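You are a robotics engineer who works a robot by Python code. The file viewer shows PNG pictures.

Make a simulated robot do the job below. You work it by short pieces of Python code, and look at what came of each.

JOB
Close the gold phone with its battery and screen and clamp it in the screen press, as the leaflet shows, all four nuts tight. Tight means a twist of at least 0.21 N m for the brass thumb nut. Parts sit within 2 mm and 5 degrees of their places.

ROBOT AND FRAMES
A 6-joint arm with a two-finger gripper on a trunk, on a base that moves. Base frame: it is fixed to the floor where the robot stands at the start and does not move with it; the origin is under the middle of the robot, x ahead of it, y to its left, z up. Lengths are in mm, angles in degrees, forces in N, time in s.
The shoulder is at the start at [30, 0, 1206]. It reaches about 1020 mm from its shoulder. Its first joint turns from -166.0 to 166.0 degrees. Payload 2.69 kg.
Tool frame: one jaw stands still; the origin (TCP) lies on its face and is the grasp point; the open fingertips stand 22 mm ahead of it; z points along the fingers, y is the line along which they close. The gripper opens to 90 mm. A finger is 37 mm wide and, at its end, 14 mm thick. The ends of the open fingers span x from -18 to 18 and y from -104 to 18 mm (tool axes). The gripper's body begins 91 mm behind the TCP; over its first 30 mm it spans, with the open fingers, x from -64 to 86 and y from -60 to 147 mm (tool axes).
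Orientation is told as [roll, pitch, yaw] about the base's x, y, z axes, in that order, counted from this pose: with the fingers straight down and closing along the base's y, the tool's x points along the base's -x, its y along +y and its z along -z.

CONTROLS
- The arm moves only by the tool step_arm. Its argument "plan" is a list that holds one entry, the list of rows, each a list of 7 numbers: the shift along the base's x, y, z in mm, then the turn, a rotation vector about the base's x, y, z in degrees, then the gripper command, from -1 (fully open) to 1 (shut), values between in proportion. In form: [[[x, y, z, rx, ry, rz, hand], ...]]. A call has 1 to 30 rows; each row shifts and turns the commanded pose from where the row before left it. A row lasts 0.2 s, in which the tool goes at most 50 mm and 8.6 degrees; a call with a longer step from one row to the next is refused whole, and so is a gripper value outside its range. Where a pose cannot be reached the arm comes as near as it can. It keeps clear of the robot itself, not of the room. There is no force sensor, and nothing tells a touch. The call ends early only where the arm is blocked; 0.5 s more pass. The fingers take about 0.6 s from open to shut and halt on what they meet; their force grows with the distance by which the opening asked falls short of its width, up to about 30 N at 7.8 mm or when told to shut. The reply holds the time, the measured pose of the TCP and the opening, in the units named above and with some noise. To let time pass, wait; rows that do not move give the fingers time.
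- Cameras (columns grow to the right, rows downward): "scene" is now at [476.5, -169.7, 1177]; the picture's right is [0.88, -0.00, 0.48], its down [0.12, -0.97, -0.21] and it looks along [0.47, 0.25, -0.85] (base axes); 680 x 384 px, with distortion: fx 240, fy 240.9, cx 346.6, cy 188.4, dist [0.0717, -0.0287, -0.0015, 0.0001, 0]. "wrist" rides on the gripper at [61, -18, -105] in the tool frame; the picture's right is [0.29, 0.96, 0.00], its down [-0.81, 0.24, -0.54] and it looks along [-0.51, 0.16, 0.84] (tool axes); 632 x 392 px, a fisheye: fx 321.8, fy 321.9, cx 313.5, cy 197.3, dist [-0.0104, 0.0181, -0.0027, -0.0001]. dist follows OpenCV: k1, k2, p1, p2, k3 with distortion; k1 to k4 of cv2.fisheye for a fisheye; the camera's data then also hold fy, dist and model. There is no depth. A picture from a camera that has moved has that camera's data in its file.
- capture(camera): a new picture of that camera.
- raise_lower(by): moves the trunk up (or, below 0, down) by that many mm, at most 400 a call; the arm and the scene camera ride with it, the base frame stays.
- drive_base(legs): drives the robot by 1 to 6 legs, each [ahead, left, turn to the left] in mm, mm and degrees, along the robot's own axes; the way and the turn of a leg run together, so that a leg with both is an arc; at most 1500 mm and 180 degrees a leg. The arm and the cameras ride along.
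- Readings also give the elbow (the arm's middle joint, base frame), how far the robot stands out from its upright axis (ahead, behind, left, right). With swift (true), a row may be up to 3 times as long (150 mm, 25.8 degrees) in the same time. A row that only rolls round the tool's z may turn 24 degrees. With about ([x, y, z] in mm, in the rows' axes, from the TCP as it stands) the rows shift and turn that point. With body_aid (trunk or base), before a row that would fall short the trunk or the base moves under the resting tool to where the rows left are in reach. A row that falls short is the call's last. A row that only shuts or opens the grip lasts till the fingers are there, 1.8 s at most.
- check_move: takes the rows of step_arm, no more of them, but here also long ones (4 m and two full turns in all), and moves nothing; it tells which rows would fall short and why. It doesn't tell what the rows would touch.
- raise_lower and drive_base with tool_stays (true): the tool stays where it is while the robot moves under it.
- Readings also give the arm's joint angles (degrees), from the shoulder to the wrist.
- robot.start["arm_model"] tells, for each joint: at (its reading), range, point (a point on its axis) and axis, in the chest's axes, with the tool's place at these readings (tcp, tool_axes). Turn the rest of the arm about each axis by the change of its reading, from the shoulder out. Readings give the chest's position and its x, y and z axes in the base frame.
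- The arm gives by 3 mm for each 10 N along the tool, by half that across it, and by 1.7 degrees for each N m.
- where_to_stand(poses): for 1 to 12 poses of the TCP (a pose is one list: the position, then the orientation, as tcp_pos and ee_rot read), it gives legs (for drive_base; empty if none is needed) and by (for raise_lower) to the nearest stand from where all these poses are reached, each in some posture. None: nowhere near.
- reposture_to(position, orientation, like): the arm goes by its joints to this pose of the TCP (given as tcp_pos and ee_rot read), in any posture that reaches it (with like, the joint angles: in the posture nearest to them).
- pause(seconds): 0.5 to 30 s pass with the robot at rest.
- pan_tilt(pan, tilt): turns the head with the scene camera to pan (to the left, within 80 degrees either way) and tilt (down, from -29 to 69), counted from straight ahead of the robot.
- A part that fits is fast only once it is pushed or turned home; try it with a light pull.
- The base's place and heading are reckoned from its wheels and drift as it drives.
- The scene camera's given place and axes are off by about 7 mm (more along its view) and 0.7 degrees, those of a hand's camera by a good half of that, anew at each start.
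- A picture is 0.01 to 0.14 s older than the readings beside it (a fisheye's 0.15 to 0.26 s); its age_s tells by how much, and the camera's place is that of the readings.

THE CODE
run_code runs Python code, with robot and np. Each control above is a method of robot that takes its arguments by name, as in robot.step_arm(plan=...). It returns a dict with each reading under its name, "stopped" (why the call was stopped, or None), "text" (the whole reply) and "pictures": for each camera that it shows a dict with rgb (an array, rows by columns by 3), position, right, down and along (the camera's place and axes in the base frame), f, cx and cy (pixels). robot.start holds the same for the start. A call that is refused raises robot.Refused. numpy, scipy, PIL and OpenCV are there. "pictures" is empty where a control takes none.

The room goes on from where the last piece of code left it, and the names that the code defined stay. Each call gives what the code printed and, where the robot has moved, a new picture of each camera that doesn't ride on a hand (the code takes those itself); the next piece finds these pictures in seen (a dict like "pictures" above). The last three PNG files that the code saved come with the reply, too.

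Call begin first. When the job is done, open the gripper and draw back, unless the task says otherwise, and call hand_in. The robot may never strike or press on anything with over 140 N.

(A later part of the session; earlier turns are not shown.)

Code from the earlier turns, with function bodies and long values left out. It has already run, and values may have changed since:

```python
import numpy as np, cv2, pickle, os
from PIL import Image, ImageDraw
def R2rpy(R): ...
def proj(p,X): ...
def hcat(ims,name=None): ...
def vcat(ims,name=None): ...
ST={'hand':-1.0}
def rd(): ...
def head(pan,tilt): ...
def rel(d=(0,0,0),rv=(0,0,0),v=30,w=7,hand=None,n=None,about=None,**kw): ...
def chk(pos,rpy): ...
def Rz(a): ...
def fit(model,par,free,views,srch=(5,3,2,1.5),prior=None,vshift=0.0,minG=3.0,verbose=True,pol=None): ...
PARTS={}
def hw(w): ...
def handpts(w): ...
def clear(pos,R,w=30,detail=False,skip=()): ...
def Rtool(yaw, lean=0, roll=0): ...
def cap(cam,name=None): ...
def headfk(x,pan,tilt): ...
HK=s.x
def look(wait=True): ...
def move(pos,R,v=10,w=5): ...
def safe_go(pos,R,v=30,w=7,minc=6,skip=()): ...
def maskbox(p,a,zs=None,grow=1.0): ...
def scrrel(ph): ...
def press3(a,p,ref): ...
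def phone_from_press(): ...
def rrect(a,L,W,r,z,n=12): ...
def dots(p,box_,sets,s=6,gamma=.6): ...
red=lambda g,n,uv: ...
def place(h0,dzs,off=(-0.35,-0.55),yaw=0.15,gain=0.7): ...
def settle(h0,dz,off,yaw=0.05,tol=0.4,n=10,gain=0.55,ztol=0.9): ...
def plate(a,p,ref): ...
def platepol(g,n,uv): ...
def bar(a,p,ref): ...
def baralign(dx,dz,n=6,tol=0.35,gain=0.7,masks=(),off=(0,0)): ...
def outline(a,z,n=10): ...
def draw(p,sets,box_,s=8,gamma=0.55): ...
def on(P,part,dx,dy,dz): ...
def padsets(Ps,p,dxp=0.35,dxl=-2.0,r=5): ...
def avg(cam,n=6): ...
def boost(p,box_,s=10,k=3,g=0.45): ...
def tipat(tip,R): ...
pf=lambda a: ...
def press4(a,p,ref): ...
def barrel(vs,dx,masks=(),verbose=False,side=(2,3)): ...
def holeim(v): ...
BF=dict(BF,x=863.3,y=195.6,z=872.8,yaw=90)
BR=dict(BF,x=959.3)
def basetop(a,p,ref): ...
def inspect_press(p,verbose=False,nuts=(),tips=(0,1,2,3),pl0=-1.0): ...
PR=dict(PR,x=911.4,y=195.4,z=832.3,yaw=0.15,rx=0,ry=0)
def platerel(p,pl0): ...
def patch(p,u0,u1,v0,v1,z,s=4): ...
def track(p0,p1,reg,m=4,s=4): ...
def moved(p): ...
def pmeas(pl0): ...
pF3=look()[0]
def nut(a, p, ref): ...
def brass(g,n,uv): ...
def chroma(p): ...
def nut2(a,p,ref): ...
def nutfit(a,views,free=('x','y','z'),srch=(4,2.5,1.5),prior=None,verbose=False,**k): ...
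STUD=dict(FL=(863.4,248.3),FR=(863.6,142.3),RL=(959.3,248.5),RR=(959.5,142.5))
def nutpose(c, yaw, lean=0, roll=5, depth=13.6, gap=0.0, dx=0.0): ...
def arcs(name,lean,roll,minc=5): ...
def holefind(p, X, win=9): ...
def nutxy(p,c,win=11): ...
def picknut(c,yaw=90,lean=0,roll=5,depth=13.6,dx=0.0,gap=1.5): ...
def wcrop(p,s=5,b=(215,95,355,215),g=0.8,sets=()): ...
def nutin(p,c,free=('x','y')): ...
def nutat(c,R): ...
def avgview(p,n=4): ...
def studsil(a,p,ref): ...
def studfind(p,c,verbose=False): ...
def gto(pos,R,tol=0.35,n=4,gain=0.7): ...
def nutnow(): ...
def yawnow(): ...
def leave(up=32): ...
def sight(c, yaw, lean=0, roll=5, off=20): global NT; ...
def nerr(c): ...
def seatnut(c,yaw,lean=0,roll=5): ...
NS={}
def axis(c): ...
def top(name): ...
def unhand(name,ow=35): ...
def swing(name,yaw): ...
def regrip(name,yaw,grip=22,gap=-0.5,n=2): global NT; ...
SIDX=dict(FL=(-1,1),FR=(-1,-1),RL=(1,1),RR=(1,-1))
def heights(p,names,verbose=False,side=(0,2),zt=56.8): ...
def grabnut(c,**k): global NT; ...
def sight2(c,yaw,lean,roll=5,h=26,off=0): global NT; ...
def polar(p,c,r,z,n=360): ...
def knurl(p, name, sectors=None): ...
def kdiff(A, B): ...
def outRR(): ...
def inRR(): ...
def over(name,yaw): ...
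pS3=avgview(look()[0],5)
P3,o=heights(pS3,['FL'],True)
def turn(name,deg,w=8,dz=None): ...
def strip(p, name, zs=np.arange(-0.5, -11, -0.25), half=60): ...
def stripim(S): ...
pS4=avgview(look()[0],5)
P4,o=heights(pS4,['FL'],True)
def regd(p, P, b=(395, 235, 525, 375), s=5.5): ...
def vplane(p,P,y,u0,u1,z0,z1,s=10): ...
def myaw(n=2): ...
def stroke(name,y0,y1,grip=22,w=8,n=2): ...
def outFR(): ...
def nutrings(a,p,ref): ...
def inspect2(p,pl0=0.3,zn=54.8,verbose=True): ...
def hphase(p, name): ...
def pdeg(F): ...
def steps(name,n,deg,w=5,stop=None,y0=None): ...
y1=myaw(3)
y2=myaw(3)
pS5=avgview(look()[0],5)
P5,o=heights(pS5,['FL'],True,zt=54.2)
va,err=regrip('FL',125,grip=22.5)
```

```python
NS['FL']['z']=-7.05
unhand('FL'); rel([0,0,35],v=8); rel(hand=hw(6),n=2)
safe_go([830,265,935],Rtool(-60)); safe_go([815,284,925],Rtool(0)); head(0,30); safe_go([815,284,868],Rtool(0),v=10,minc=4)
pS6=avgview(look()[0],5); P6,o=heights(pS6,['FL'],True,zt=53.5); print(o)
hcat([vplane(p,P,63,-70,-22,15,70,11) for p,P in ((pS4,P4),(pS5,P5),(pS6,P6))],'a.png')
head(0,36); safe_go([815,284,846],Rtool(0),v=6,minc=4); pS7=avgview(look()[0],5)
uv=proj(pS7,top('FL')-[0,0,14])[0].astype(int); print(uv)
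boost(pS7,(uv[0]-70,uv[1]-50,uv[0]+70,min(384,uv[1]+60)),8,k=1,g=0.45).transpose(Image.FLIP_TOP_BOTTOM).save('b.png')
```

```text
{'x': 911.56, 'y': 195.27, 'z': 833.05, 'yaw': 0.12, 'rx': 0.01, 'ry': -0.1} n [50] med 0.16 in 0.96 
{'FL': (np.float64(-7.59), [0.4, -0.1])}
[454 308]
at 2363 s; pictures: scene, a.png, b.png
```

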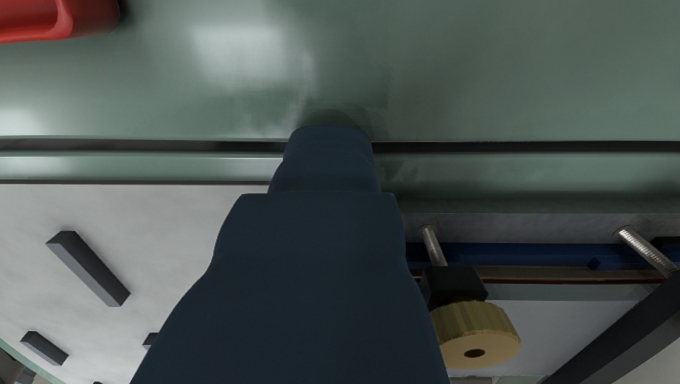

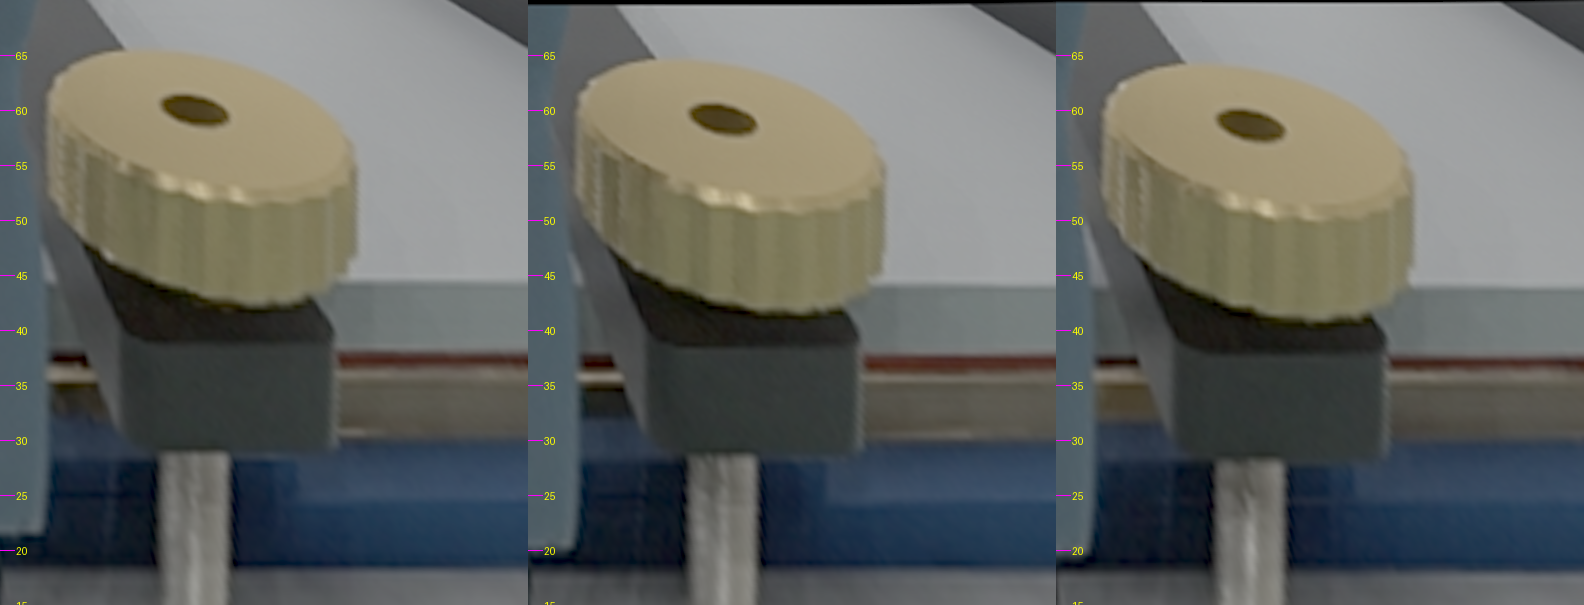

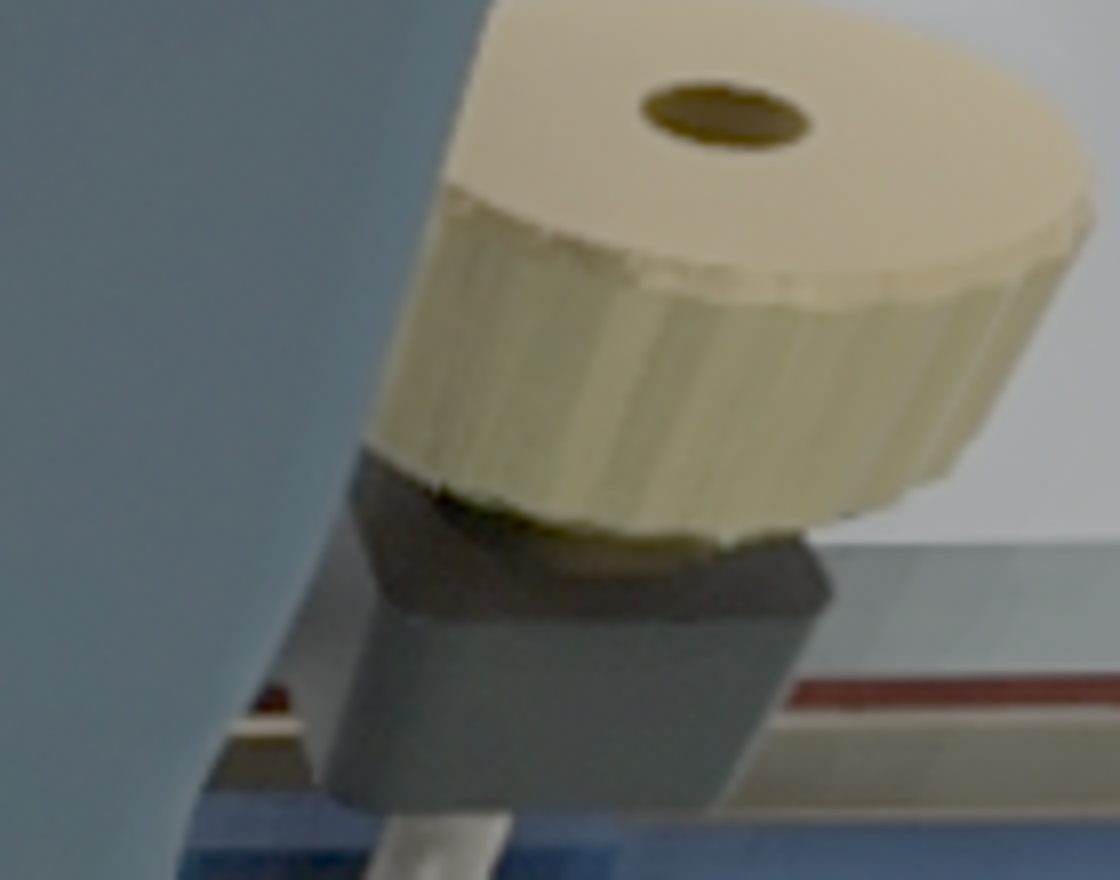

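```python
safe_go([815,284,925],Rtool(0),v=12); head(0,18); rel(hand=hw(35),n=2); safe_go([875,195,940],Rtool(-60,-7,5))
src='''
def stroke3(name,y0,y1,k,grip=22.5,w=5,stop=0.8,verbose=False):
    # one stroke in k steps; returns the lags and the slip of the teeth in the grip
    s=NS[name]; swing(name,y0); va,err=regrip(name,y0,grip); ph=hphase(avgview(va[1],2),name); cmd=yawnow(); deg=(y0-y1)/k; L=[]; S=[]; W=[ST['w']]; tot=0
    for i in range(k):
        turn(name,deg,w=w); cmd-=deg; vs=look(); F=hphase(avgview(vs[1],2),name)
        sl=-np.degrees(np.angle((F*np.conj(ph)).sum()))/24; sl=sl+15 if sl<-3 else sl; ph=F; tot+=sl
        L.append(yawnow()-cmd); S.append(sl); W.append(ST['w'])
        if L[-1]>stop or tot>12: break
    s['ang']-=max(tot,0); s['z']-=(deg*len(L)-max(tot,0))/360
    print(name,'ang %.0f'%s['ang'],'err',err.round(1),'lag',np.round(L,1),'slip',np.round(S,1),'w',W[0],W[-1],'z %.2f'%s['z'])
    return np.array(L),np.array(S),vs
'''
open('/workdir/runs/start0/lib13.py','a').write(src); exec(src)
NS['FR']['depth']=12.6; NS['FR']['ang']=905
over('FR',-60)
for i in range(5):
    L,S,vs=stroke3('FR',-36,-98,6); unhand('FR')
    if L.max()>0.8 or S.sum()>6: break
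```

```text
FR ang 965 err [ 0.3 -0.2 -0.5] lag [0.4 0.5 0.4 0.2 0.3 0.5] slip [ 0.5  0.8  1.  -1.   1.7 -0.9] w 26.5 26.5 z -5.48
FR ang 1024 err [ 0.1 -0.2 -0.4] lag [-0.1  0.1 -0.1  0.2  0.3  0.2] slip [-0.1  0.4  0.9 -0.3 -0.1  2. ] w 26.4 26.4 z -5.64
FR ang 1085 err [-0.2 -0.   0.1] lag [ 0.  -0.2  0.  -0.1  0.1  0.1] slip [ 0.4 -0.3  0.6  0.8 -0.5  0.3] w 26.3 26.3 z -5.81
FR ang 1146 err [-0.3 -0.   0.2] lag [-0.1  0.2  0.1  0.  -0.2 -0.1] slip [-0.4  0.   0.6  0.4  0.1 -0.2] w 26.4 26.4 z -5.98
FR ang 1206 err [-0.6  0.  -0.4] lag [ 0.   0.2 -0.1 -0.1  0.2  0.2] slip [ 0.1  0.7 -0.5  1.   0.6  0.2] w 26.2 26.2 z -6.15
at 2458 s; pictures: scene
```

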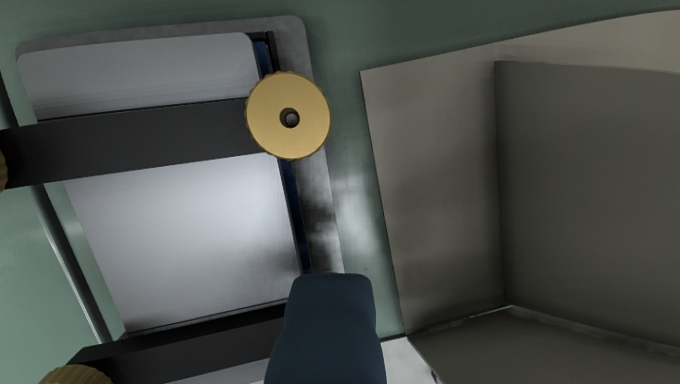

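```python
outFR(); safe_go([930,250,940],Rtool(90)); NS['RL']['depth']=12.7
over('RL',112)
for i in range(2):
    L,S,vs=stroke3('RL',112,-12,10); unhand('RL')
    if L.max()>0.8 or S.sum()>6: break
rel([0,0,35],v=8); safe_go([935,235,940],Rtool(60,0,5)); NS['RR']['depth']=12.8; inRR()
for i in range(13):
    L,S,vs=stroke3('RR',100,80,2); unhand('RR')
    if L.max()>0.8 or S.sum()>8: break
```

```text
RL ang 1074 err [-0.5  0.5  0.4] lag [0.3 0.4 0.3 0.3 0.1 0.3 0.1 0.1 0.3 0.2] slip [-1.5  0.4 -0.   0.3 -0.5 -0.1  0.5 -0.7  0.1 -0.2] w 26.8 26.8 z -6.05
RL ang 1198 err [-0.1 -0.5  0. ] lag [-0.2 -0.3 -0.2 -0.2 -0.2  0.3  0.2  0.1  0.4  0.2] slip [ 0.6 -0.7  0.5  0.1  0.2 -0.4  0.4  0.1 -0.3 -0.5] w 26.3 26.3 z -6.39
RR ang 956 err [-0.3 -0.1 -0.3] lag [-0.2  0.2] slip [0.1 0.2] w 26.9 26.9 z -5.31
RR ang 974 err [ 0.  -0.2  0.3] lag [0.1 0.3] slip [1.  0.2] w 26.5 26.5 z -5.36
RR ang 994 err [-0.5 -0.5  0.1] lag [-0.1 -0.1] slip [-0.3  0.8] w 26.3 26.6 z -5.42
RR ang 1014 err [-0.3 -1.  -0.3] lag [0.  0.3] slip [ 0.2 -0.1] w 26.8 26.8 z -5.47
RR ang 1032 err [-0.2  0.2 -0.4] lag [-0.1 -0. ] slip [ 2.3 -0.2] w 27.2 26.7 z -5.52
RR ang 1051 err [-0.1 -0.1 -0.2] lag [ 0.1 -0.1] slip [-0.   0.4] w 26.4 26.4 z -5.58
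RR ang 1071 err [ 0.1 -0.3  0.5] lag [-0.2 -0.1] slip [-0.4  0. ] w 27.1 27.1 z -5.63
RR ang 1085 err [-0.2  0.2 -0. ] lag [0.1 0.4] slip [1.6 4.7] w 26.6 26.4 z -5.67
RR ang 1105 err [-0.3  0.5 -0.3] lag [-0.4 -0.1] slip [-1.4 -0.6] w 26.7 26.5 z -5.72
RR ang 1125 err [-0.3 -0.3 -0.5] lag [0.1 0.2] slip [-0.6 -0.1] w 27.2 27.2 z -5.78
RR ang 1141 err [-0.  -0.4  0.7] lag [-0.3  0.1] slip [3.1 1.1] w 26.8 26.3 z -5.82
RR ang 1160 err [-0.3  0.5  0.2] lag [-0.5 -0.6] slip [ 0.9 -0.4] w 26.8 26.8 z -5.88
RR ang 1178 err [-0.4  0.2 -0.5] lag [-0.3 -0.1] slip [0.2 1.5] w 27.2 27.2 z -5.93
at 2643 s; pictures: scene
```

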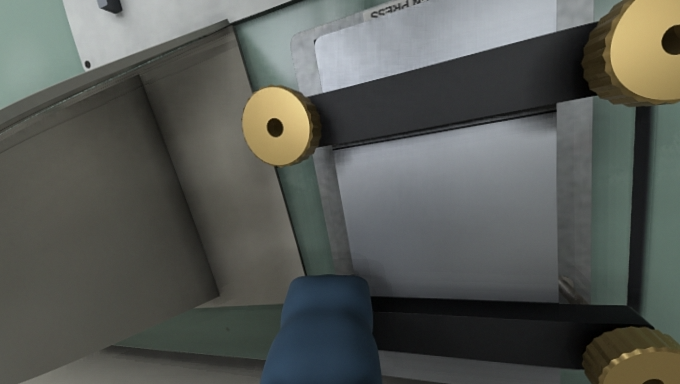

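```python
outRR(); rel(hand=hw(6),n=2); safe_go([860,265,940],Rtool(30)); safe_go([815,284,925],Rtool(0)); head(0,30)
safe_go([815,284,868],Rtool(0),v=10,minc=4); pS8=avgview(look()[0],5); P8,o=heights(pS8,['FL'],True,zt=53.5); print(o)
hcat([vplane(p,P,63,-70,-22,15,70,11) for p,P in ((pS3,P3),(pS6,P6),(pS8,P8))],'a.png')
head(0,34); safe_go([790,275,905],Rtool(0,0,-8),v=10,minc=4); pS9=avgview(look()[0],5)
print(proj(pS9,np.array([top(k) for k in SIDX])).round())
boost(pS9,(340,140,680,384),4,k=1,g=0.6).save('b.png')
```

```text
{'x': 911.96, 'y': 195.29, 'z': 832.59, 'yaw': 0.1, 'rx': 0.01, 'ry': -0.08} n [51] med 0.22 in 0.96 
{'FL': (np.float64(-7.43), [0.3, -0.1])}
[[475. 211.]
 [428. 303.]
 [670. 210.]
 [552. 304.]]
at 2657 s; pictures: scene, a.png, b.png
```

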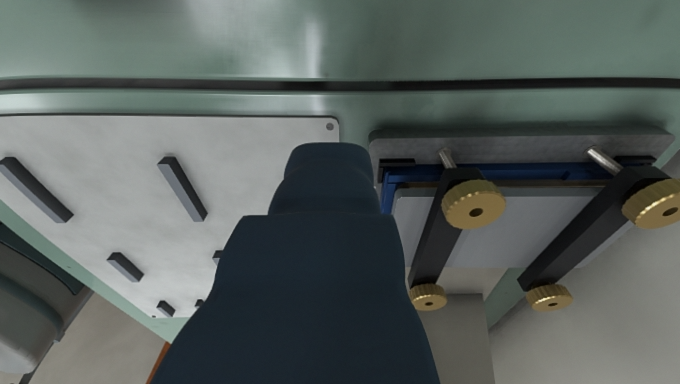

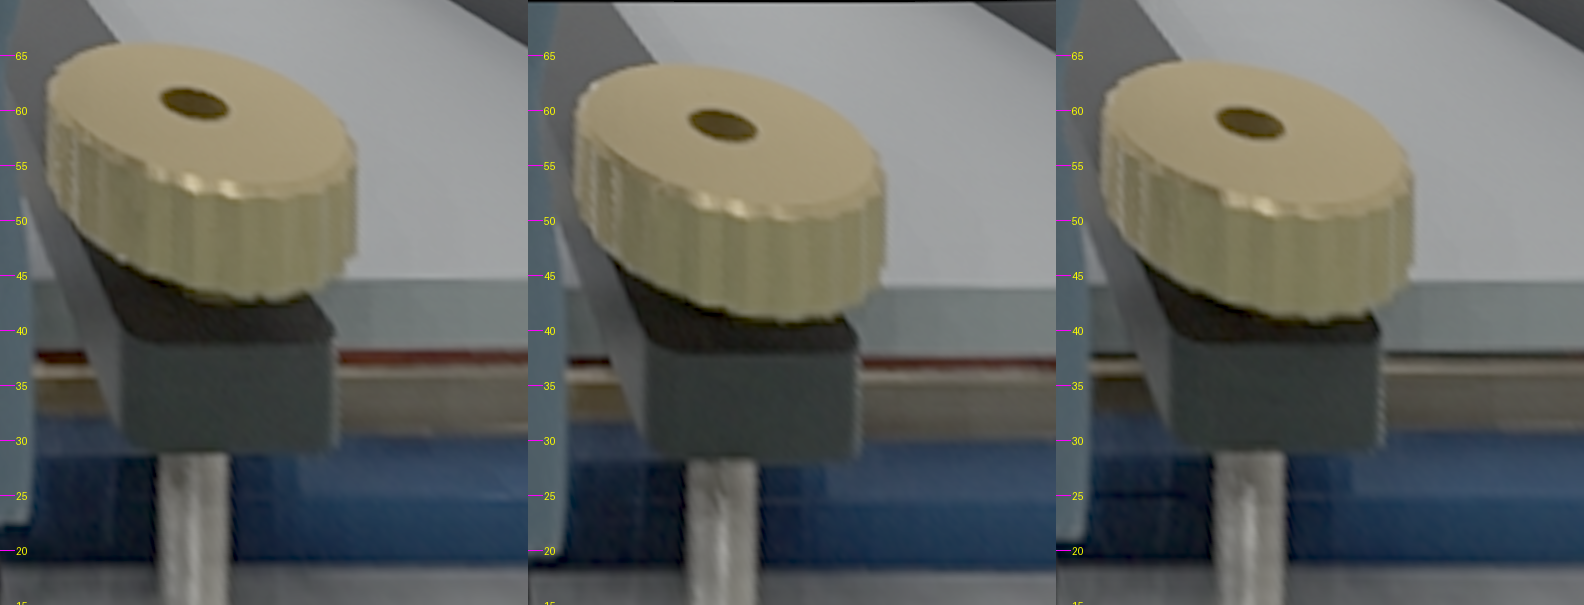

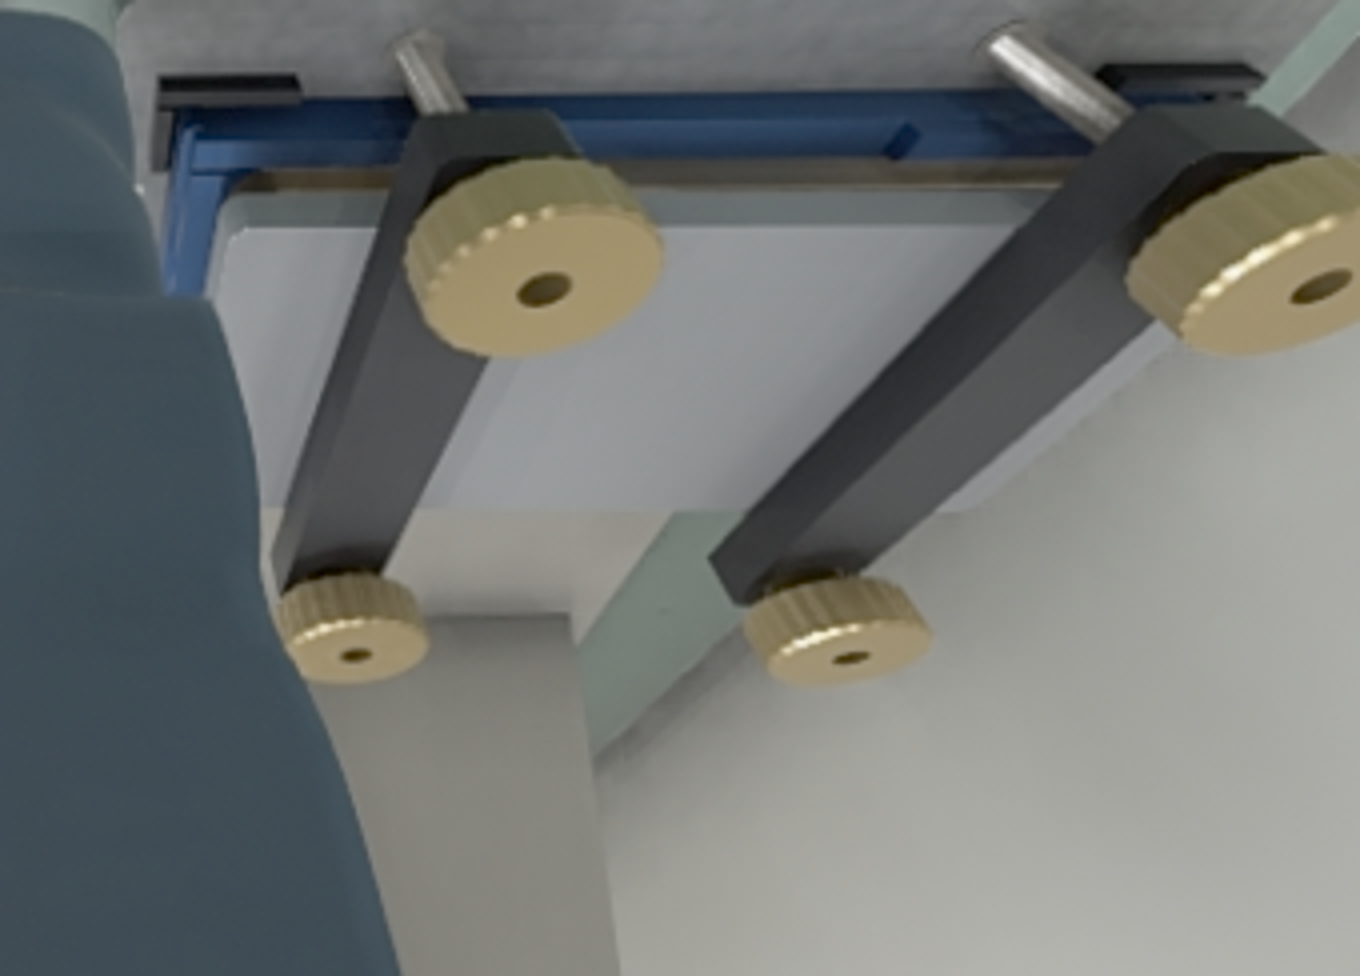

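```python
head(0,30); safe_go([785,272,900],Rtool(0),v=15); safe_go([785,272,858],Rtool(0),v=10)
pF4=avgview(look()[0],6)
safe_go([785,272,925],Rtool(0),v=15); head(0,18); safe_go([780,215,925],Rtool(90)); head(0,30); safe_go([780,196,856],Rtool(90),v=10)
pFr=avgview(look()[0],6)
vcat([hcat([boost(pF3,(395,245,555,315),5,k=2),boost(pF4,(395,245,555,315),5,k=2)]),boost(pFr,(200,200,470,340),6,k=2)],'a.png')
```

```text
at 2670 s; pictures: scene, a.png
```

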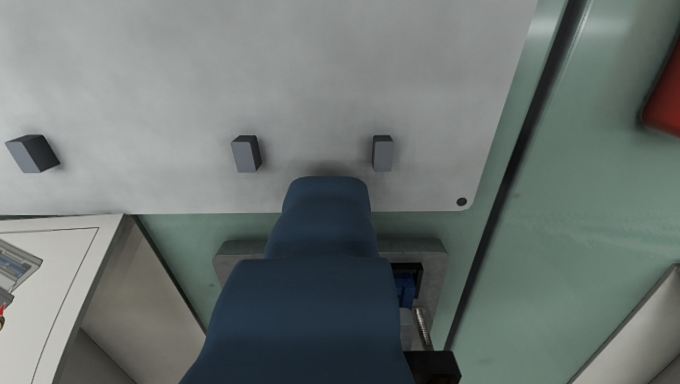

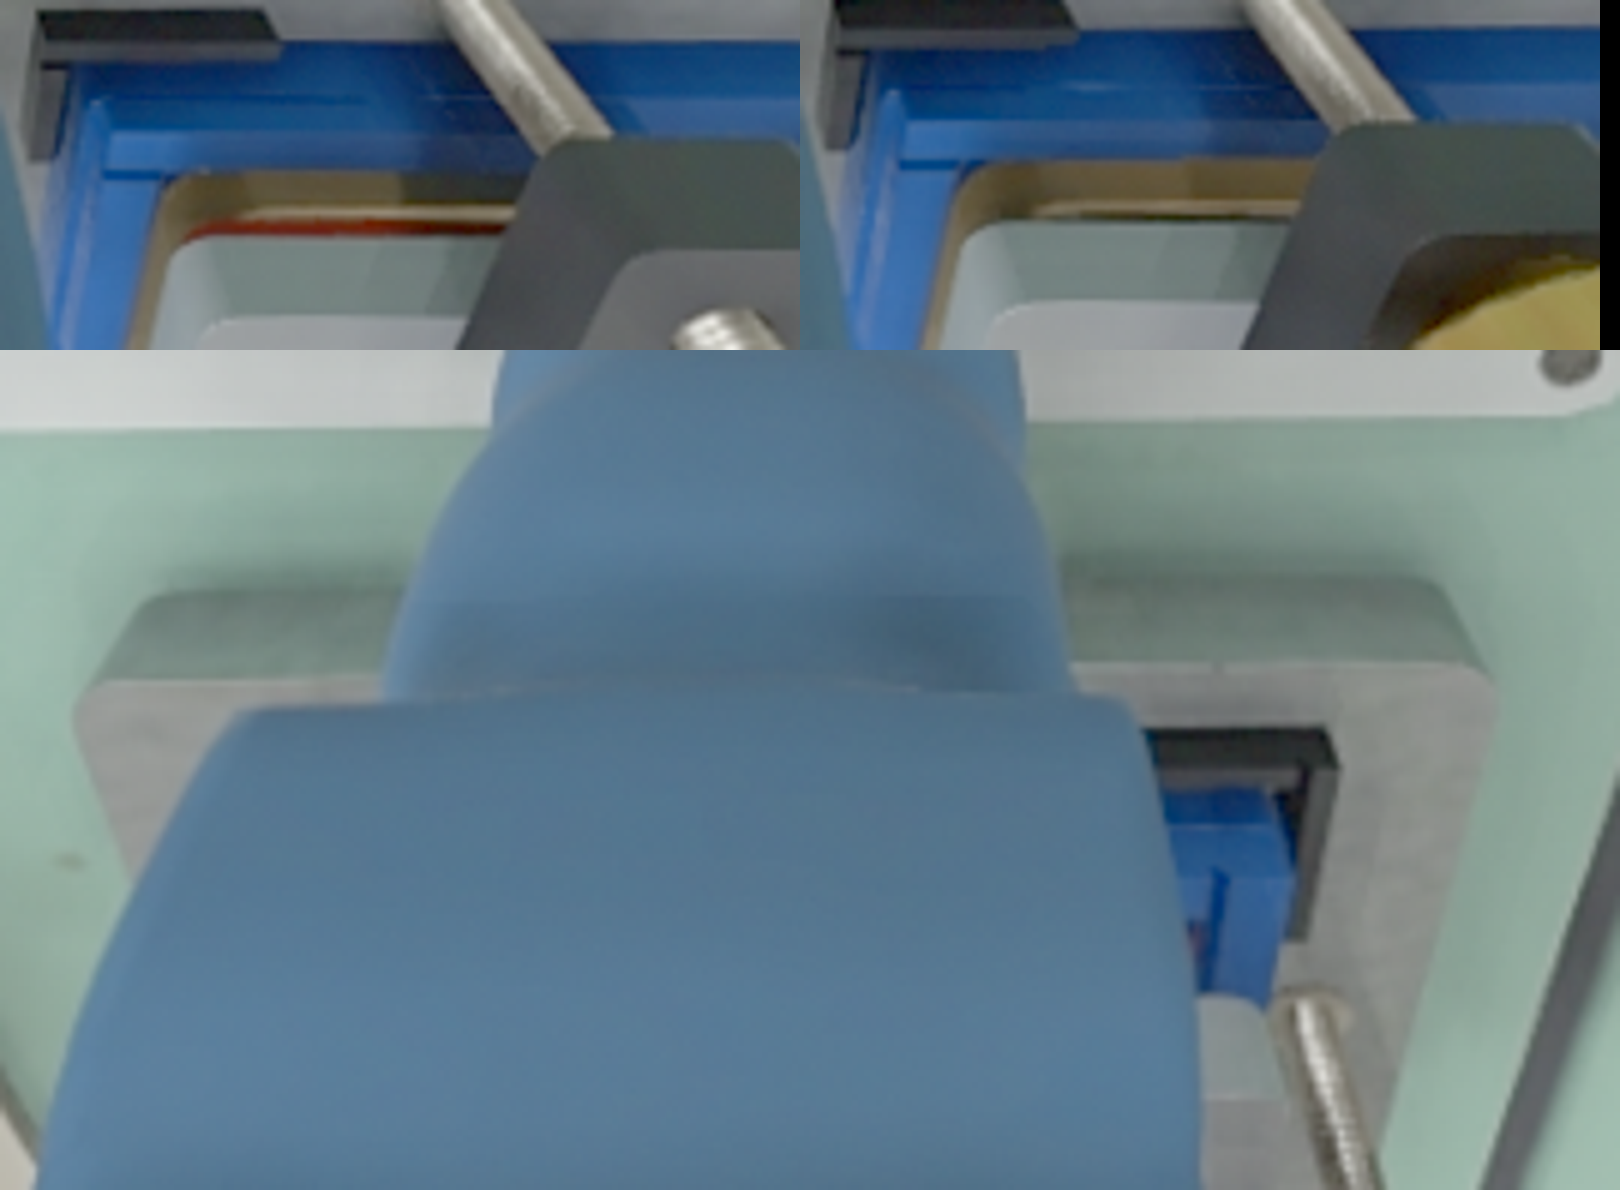

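```python
safe_go([765,285,858],Rtool(90),v=12); head(15,30); pA=avgview(look()[0],6)
uv=proj(pA,np.array([[830,150,850],[830,240,850]])); print(uv)
Image.fromarray(pA['rgb'].astype(np.uint8)).save('b.png')
u0,v0=(uv.min(0)-[40,45]).astype(int); u1,v1=(uv.max(0)+[40,45]).astype(int)
boost(pA,(u0,v0,u1,min(v1,384)),7,k=2).save('a.png')
```

```text
[[198.92 278.51]
 [334.45 309.71]]
at 2673 s; pictures: scene, b.png, a.png
```

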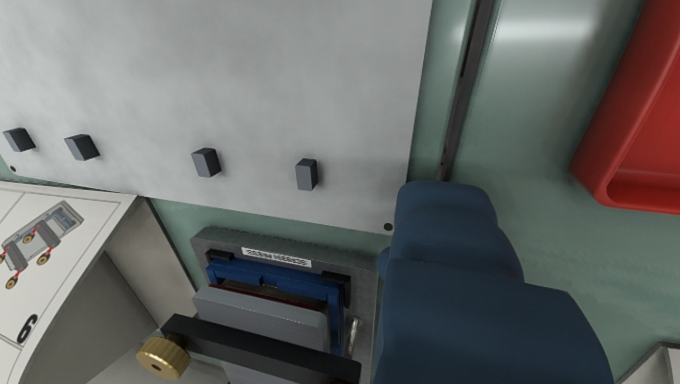

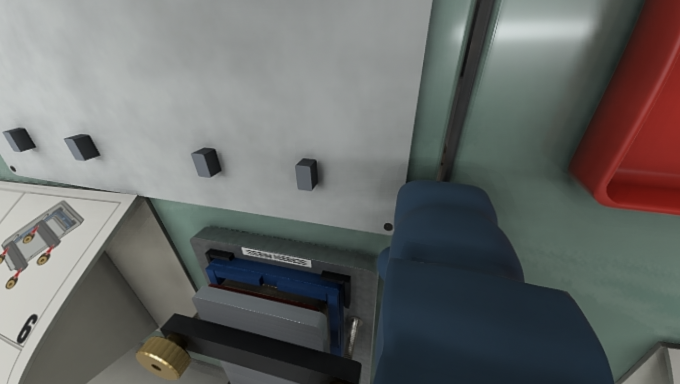

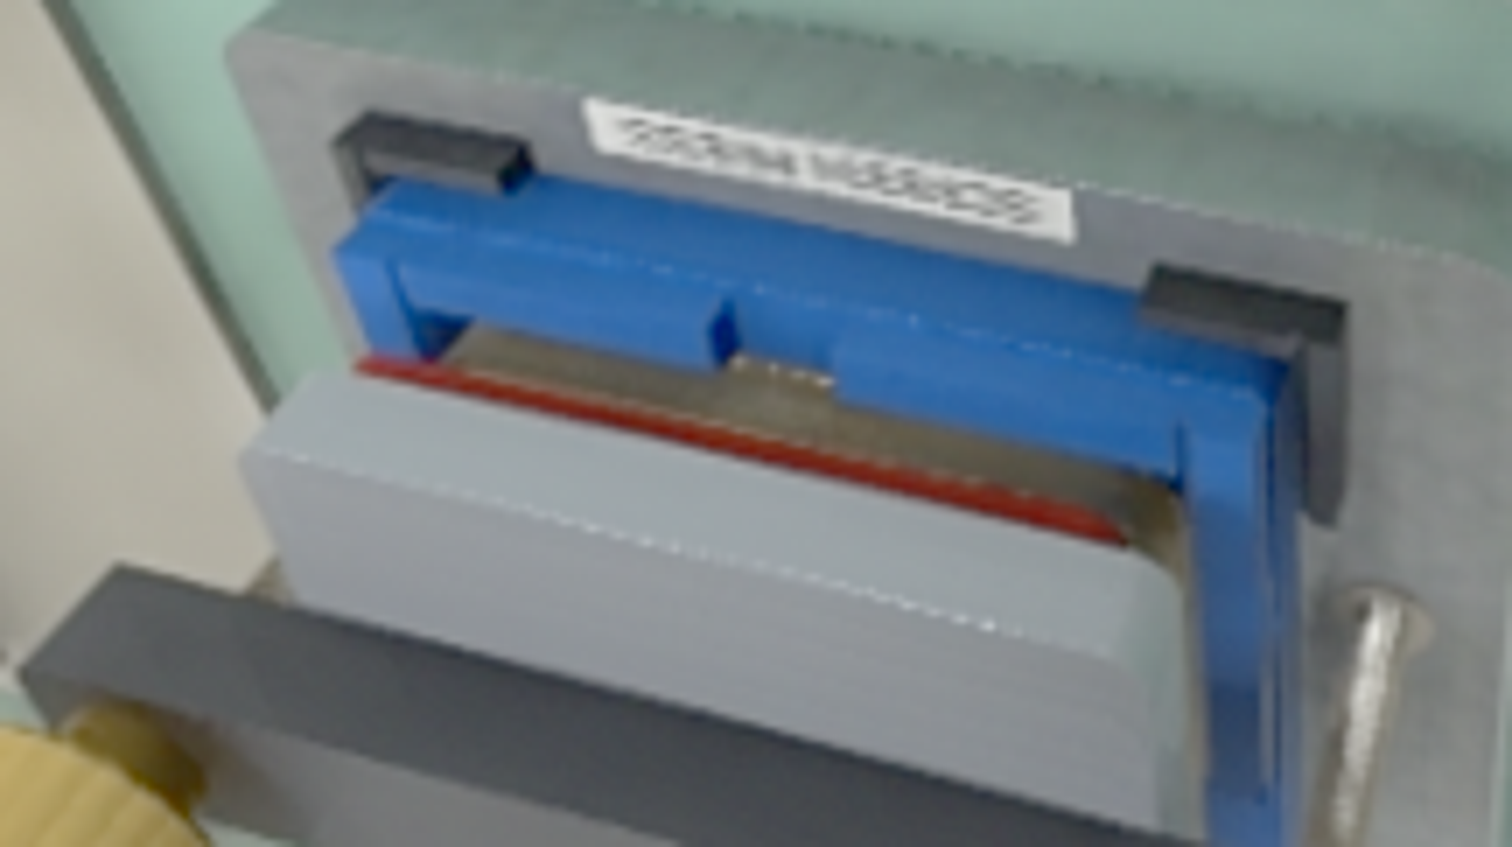

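```python
def pressfit(p,side=(0,1),verbose=True,s1=26):
    q=p
    for m in (BF,BR,PARTS['plate']): q=maskbox(q,m,grow=1)
    for k in SIDX: q=maskbox(q,dict(x=STUD[k][0],y=STUD[k][1],z=889,yaw=0,L=28,W=28,h=15))
    q=maskbox(q,dict(x=911.4,y=195.4,z=846,yaw=0,L=171,W=89,h=13),grow=0)
    return fit(press3,dict(PR,use='sb',top=True,studs=side,s0=3,s1=s1,sh=-50),['x','y','z','yaw','rx','ry'],[q],srch=(5,3,2,1.5),prior=dict(z=1,rx=.4,ry=.4,yaw=.3),verbose=verbose)
PA=pressfit(pA,(0,))
def stacksets(P,pad=(0,0,0),pl=(0.5,0.1),zp=17.0):
    pd=on(P,dict(PARTS['pad'],r=5),pad[0],pad[1],zp); pd['yaw']+=pad[2]; plt=on(P,dict(PARTS['plate'],r=5),pl[0],pl[1],30.0); ph=on(P,dict(L=150.8,W=71.35,r=10),0,0,16)
    return [(outline(pd,0),(0,255,0)),(outline(plt,0),(255,0,255)),(outline(plt,-8),(255,0,255)),(outline(ph,0),(255,255,0)),(basetop(P,None,P)[0] if 0 else outline(dict(P,r=6),0),(0,255,255))]
draw(pA,stacksets(PA),(u0+20,v0,u1-10,min(v1,384)-10),s=9,gamma=0.5).save('a.png')
```

```text
{'x': 912.48, 'y': 195.56, 'z': 832.4, 'yaw': 0.13, 'rx': 0.02, 'ry': 0.02} n [24] med 0.16 in 0.75
at 2673 s; pictures: a.png
```

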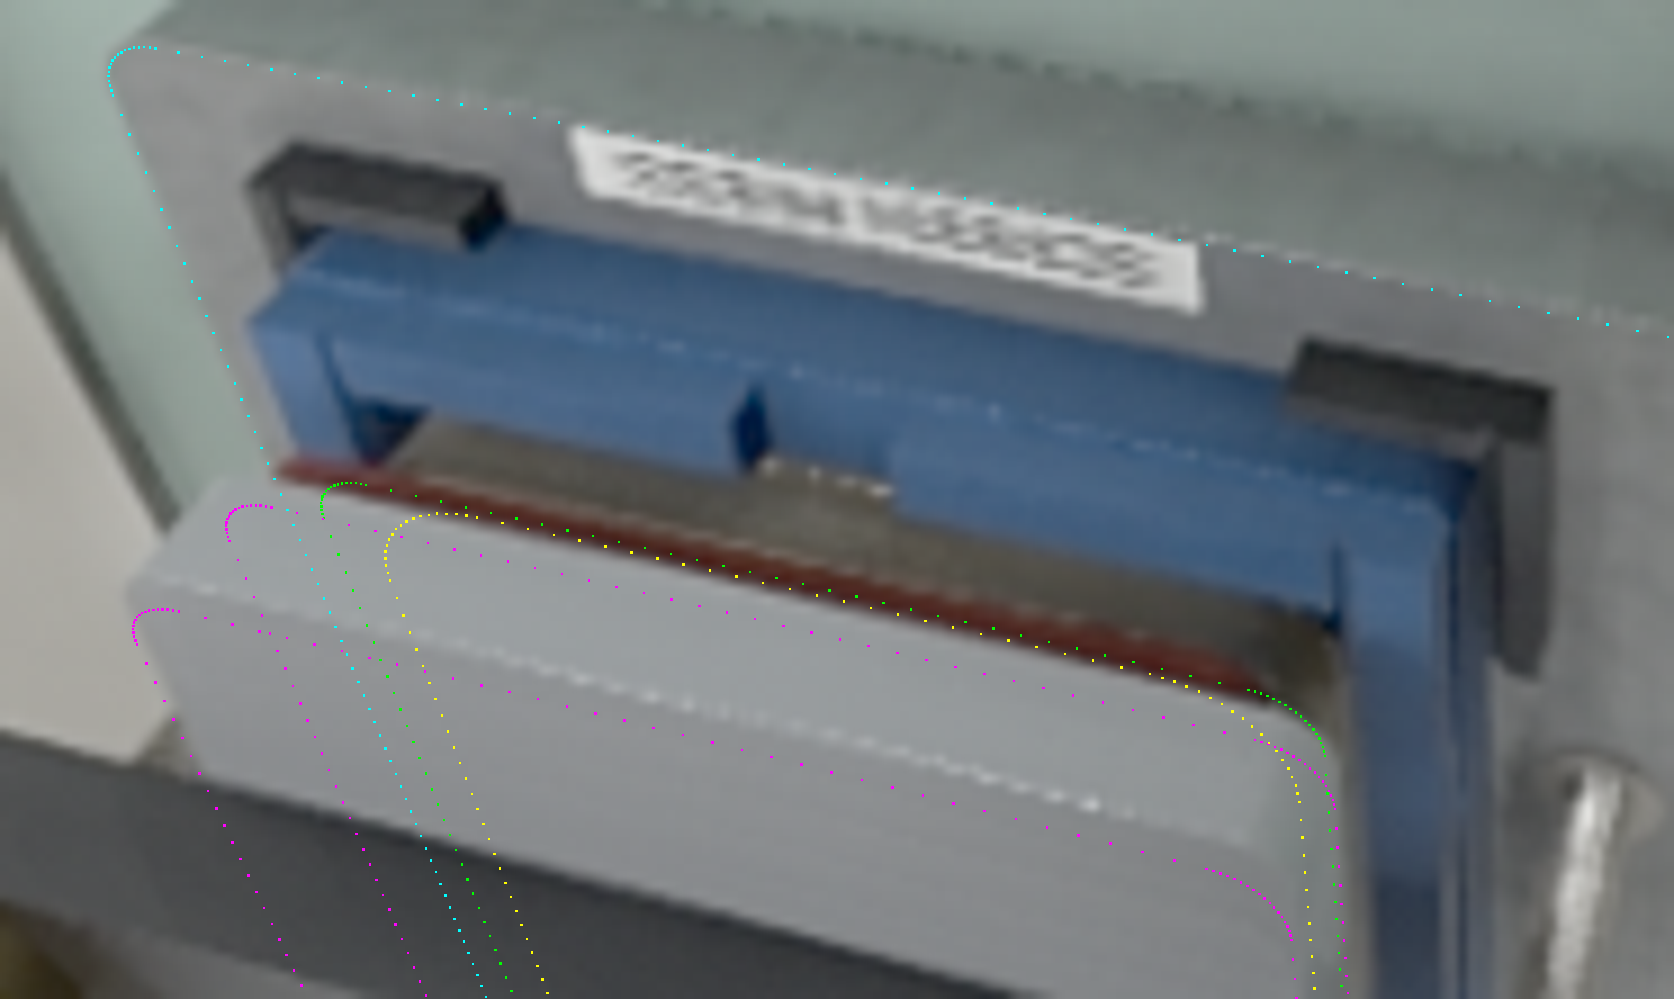

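```python
a0=avgview(cap('scene'),8); robot.pause(seconds=30); robot.pause(seconds=30); a1=avgview(cap('scene'),8)
D=np.clip(128+(np.sqrt(a1['rgb'])-np.sqrt(a0['rgb']))*120,0,255).astype(np.uint8)
b=(u0+20,v0+10,u1-10,min(v1,384)-10)
vcat([boost(a1,b,7,k=2),Image.fromarray(D).crop(b).resize(((b[2]-b[0])*7,(b[3]-b[1])*7),Image.BICUBIC)],'a.png')
```

```text
at 2733 s; pictures: scene, a.png
```

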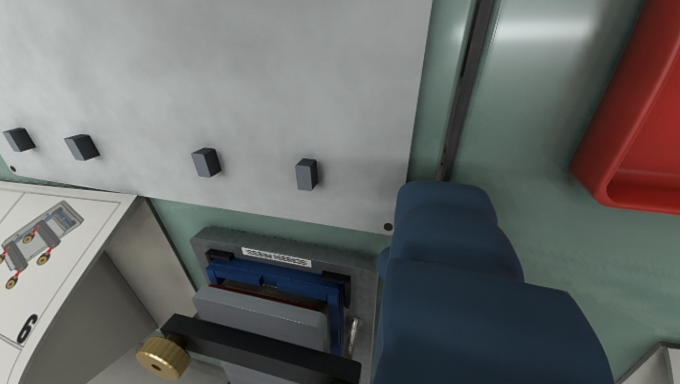

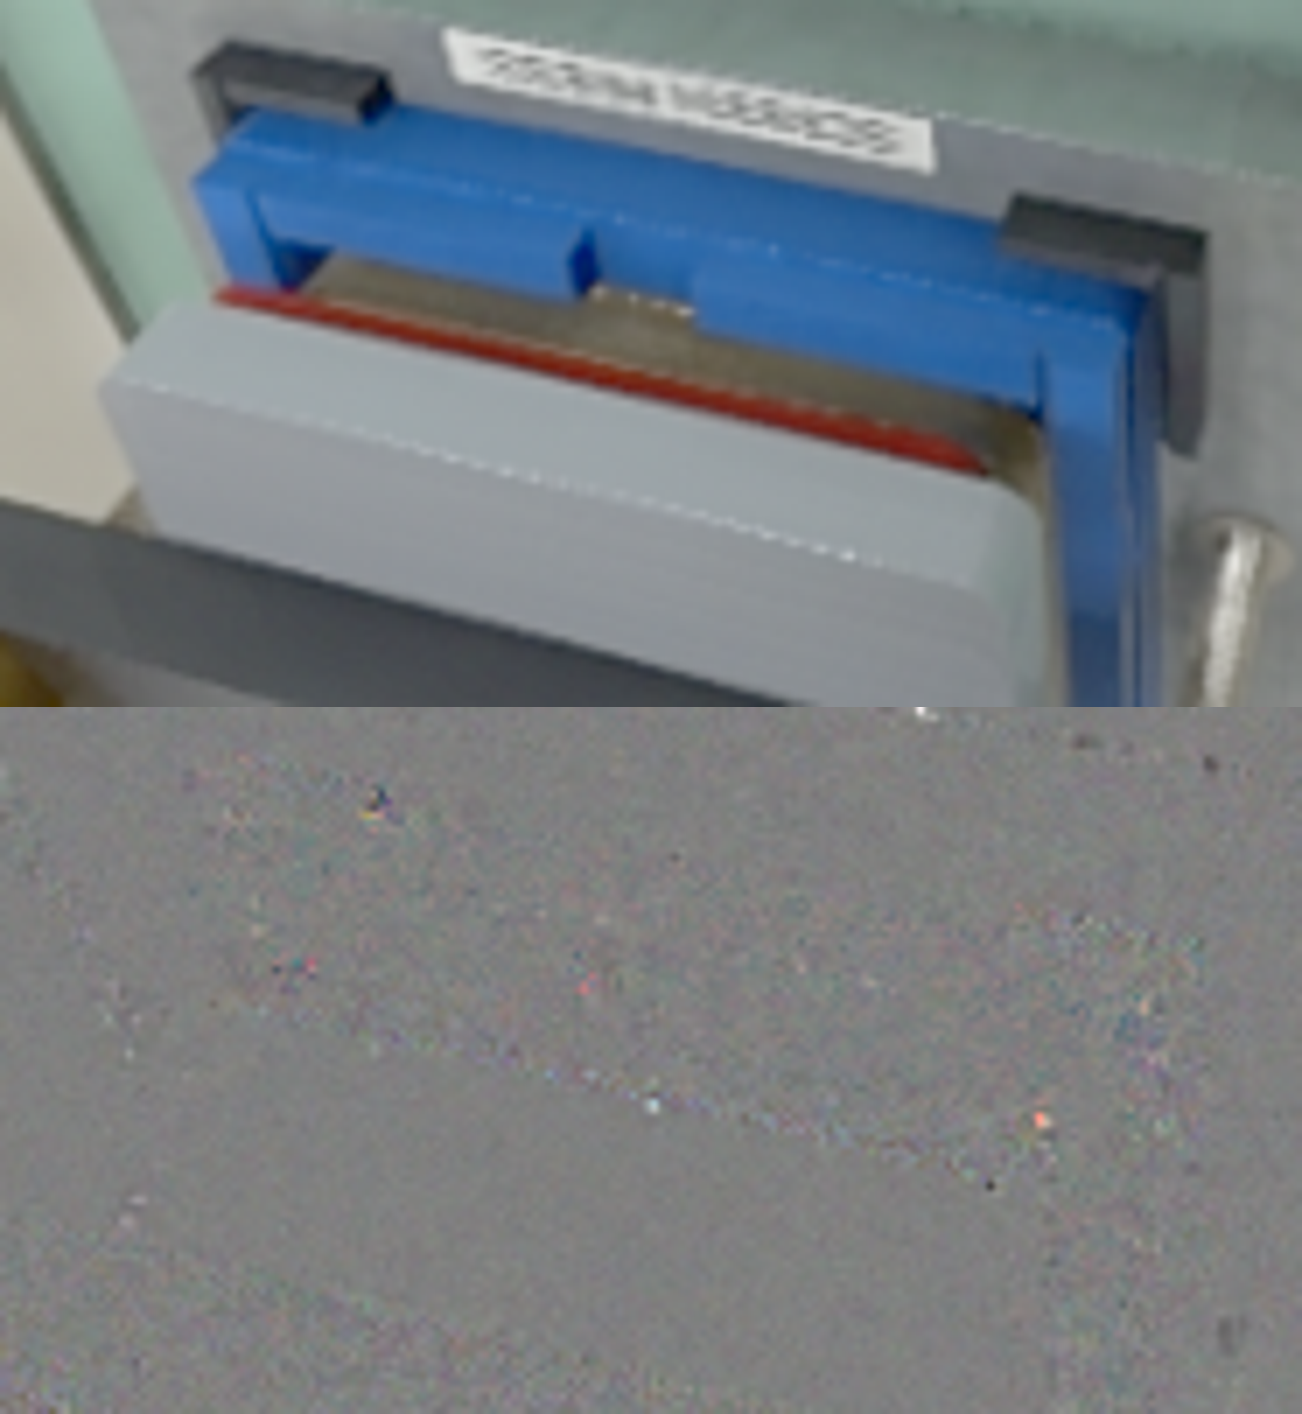

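```python
head(0,18); safe_go([770,260,935],Rtool(90),v=15); rel(hand=hw(15),n=2); safe_go([880,245,945],Rtool(90)); safe_go([960,215,945],Rtool(90)); head(0,10)
pT=avgview(look()[0],4); P1,a=inspect2(pT,zn=54.2)
head(0,18); safe_go([895,235,945],Rtool(0)); safe_go([875,195,940],Rtool(-60,-7,5)); 
pos,R=nutpose(top('FR'),-92,-7,5,12.6,2.5); safe_go(pos+[-8,-4,26],R,v=12,minc=4); head(0,6)
pRt=avgview(look()[0],5)
uv=proj(pRt,np.array([[830,150,852],[995,150,852],[911,200,860]])); print(uv)
hcat([boost(pT,(150,50,440,350),3,k=1.5,g=0.7),boost(pRt,(190,60,380,384),3,k=2,g=0.5)],'a.png')
```

```text
{'x': 911.03, 'y': 195.48, 'z': 831.84, 'yaw': 0.1, 'rx': -0.1, 'ry': -0.22, 'zn': 54.49} n [64, 59] med 0.15 in 0.96 
{'x': 911.19, 'y': 194.54, 'z': 861.75, 'yaw': -0.23} n [94] med 0.31 in 1.00 
plate [ 0.27 -0.99 29.91] [-0.    0.   -0.33]
[[305.64 413.25]
 [294.82 134.41]
 [203.53 291.25]]
at 2750 s; pictures: scene, a.png
```

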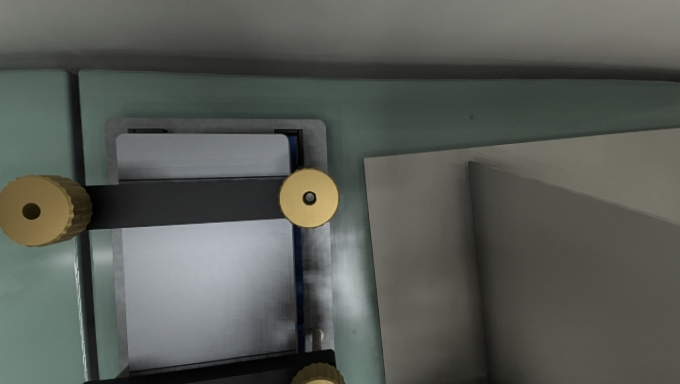

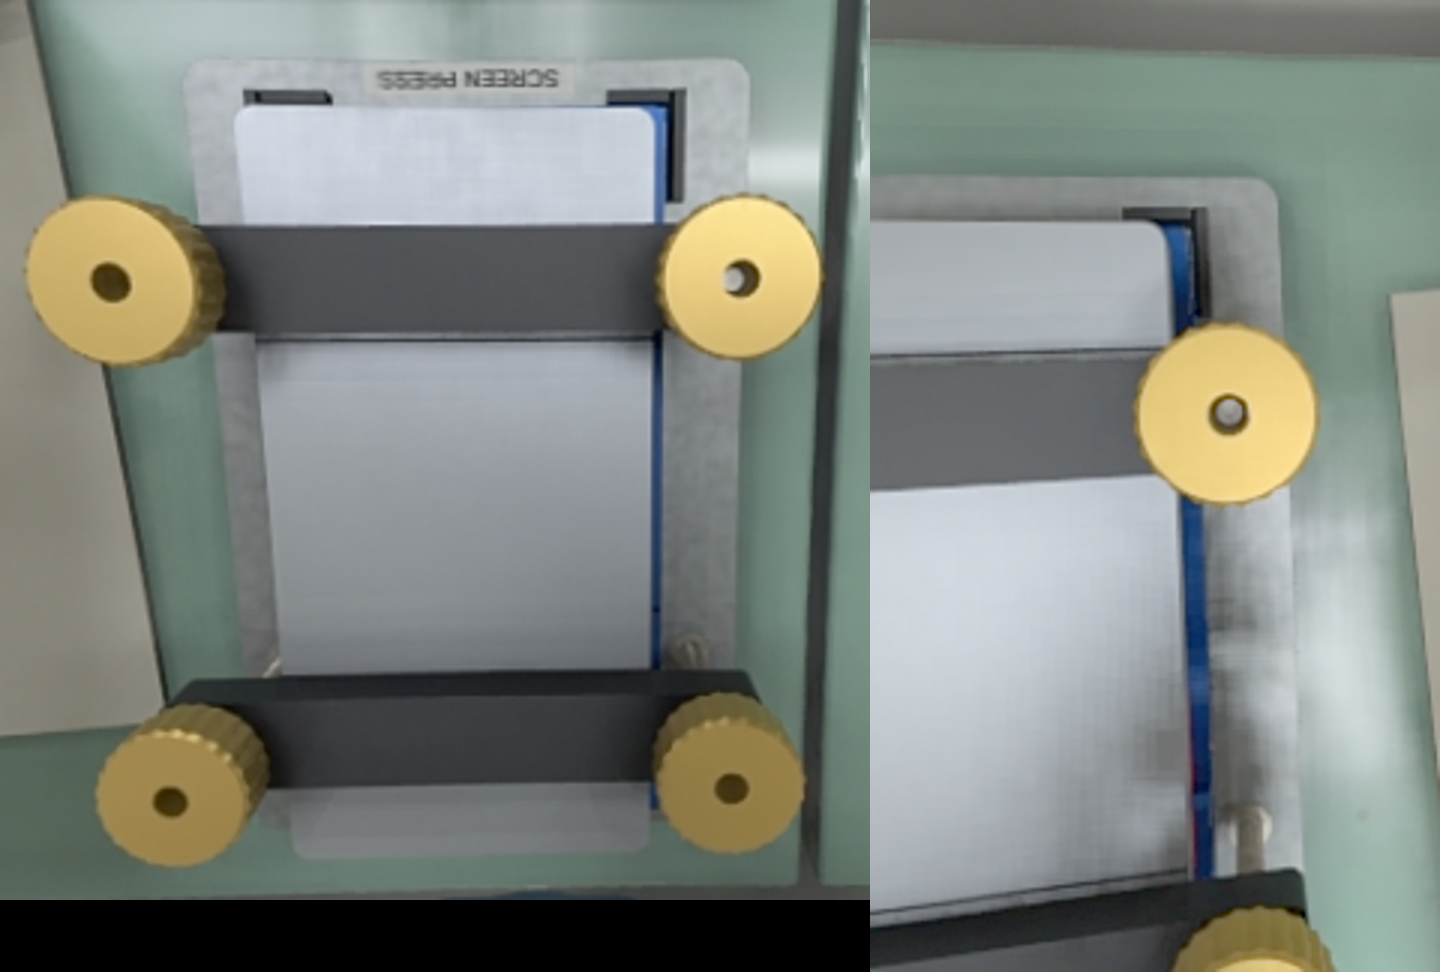

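```python
head(0,18); rel([0,45,15],v=15); rel(hand=hw(6),n=2); safe_go([840,250,940],Rtool(-30)); safe_go([790,280,925],Rtool(0))
R=Rtool(0,0,-25); pos=np.array([796,285,851.]); print(clear(pos,R,6,detail=True)); print(chk(pos,R2rpy(R)))
H=handpts(6)['head']@R.T+pos; print(H.min(0),H.max(0))
t,_=headfk(HK,-25,34); print(pos+R@t)
```

```text
{('body', 'low'): 27, ('head', 'leaf2'): 14, ('head', 'low'): -33}
every row is in reach
[751.   352.29 852.49] [ 841.    472.24 1002.07]
[836.5  368.76 896.7 ]
at 2757 s; pictures: scene
```

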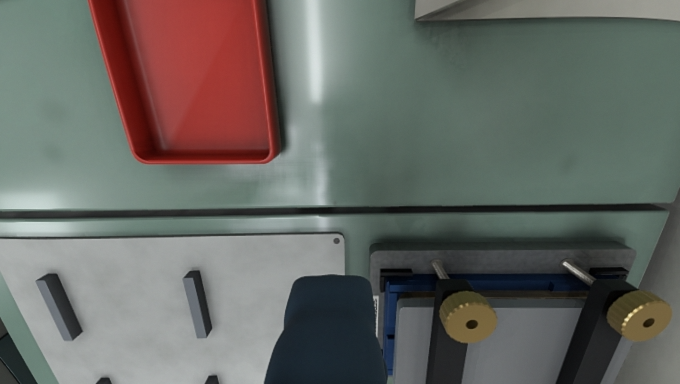

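```python
head(0,30); go_=lambda p_,R_,v=10: move(p_,R_,v=v,w=5)
go_([798,280,900],R); go_([798,280,853],R,8); head(-14,33)
pL=avgview(look()[0],8); print(pL['position'])
uv=proj(pL,np.array([top('FL')-[0,0,14],top('RL')-[0,0,14]])); print(uv)
PL_=pressfit(pL,(0,2))
vplane(pL,PL_,53,-100,100,0,65,8).save('a.png')
vplane(pL,PL_,53,-70,-26,25,60,26).save('b.png')
```

```text
[825.2  364.74 898.29]
[[382.85 260.32]
 [546.24 228.39]]
{'x': 911.21, 'y': 194.49, 'z': 832.41, 'yaw': 0.15, 'rx': 0.02, 'ry': 0.03} n [63] med 0.21 in 0.79
at 2762 s; pictures: scene, a.png, b.png
```

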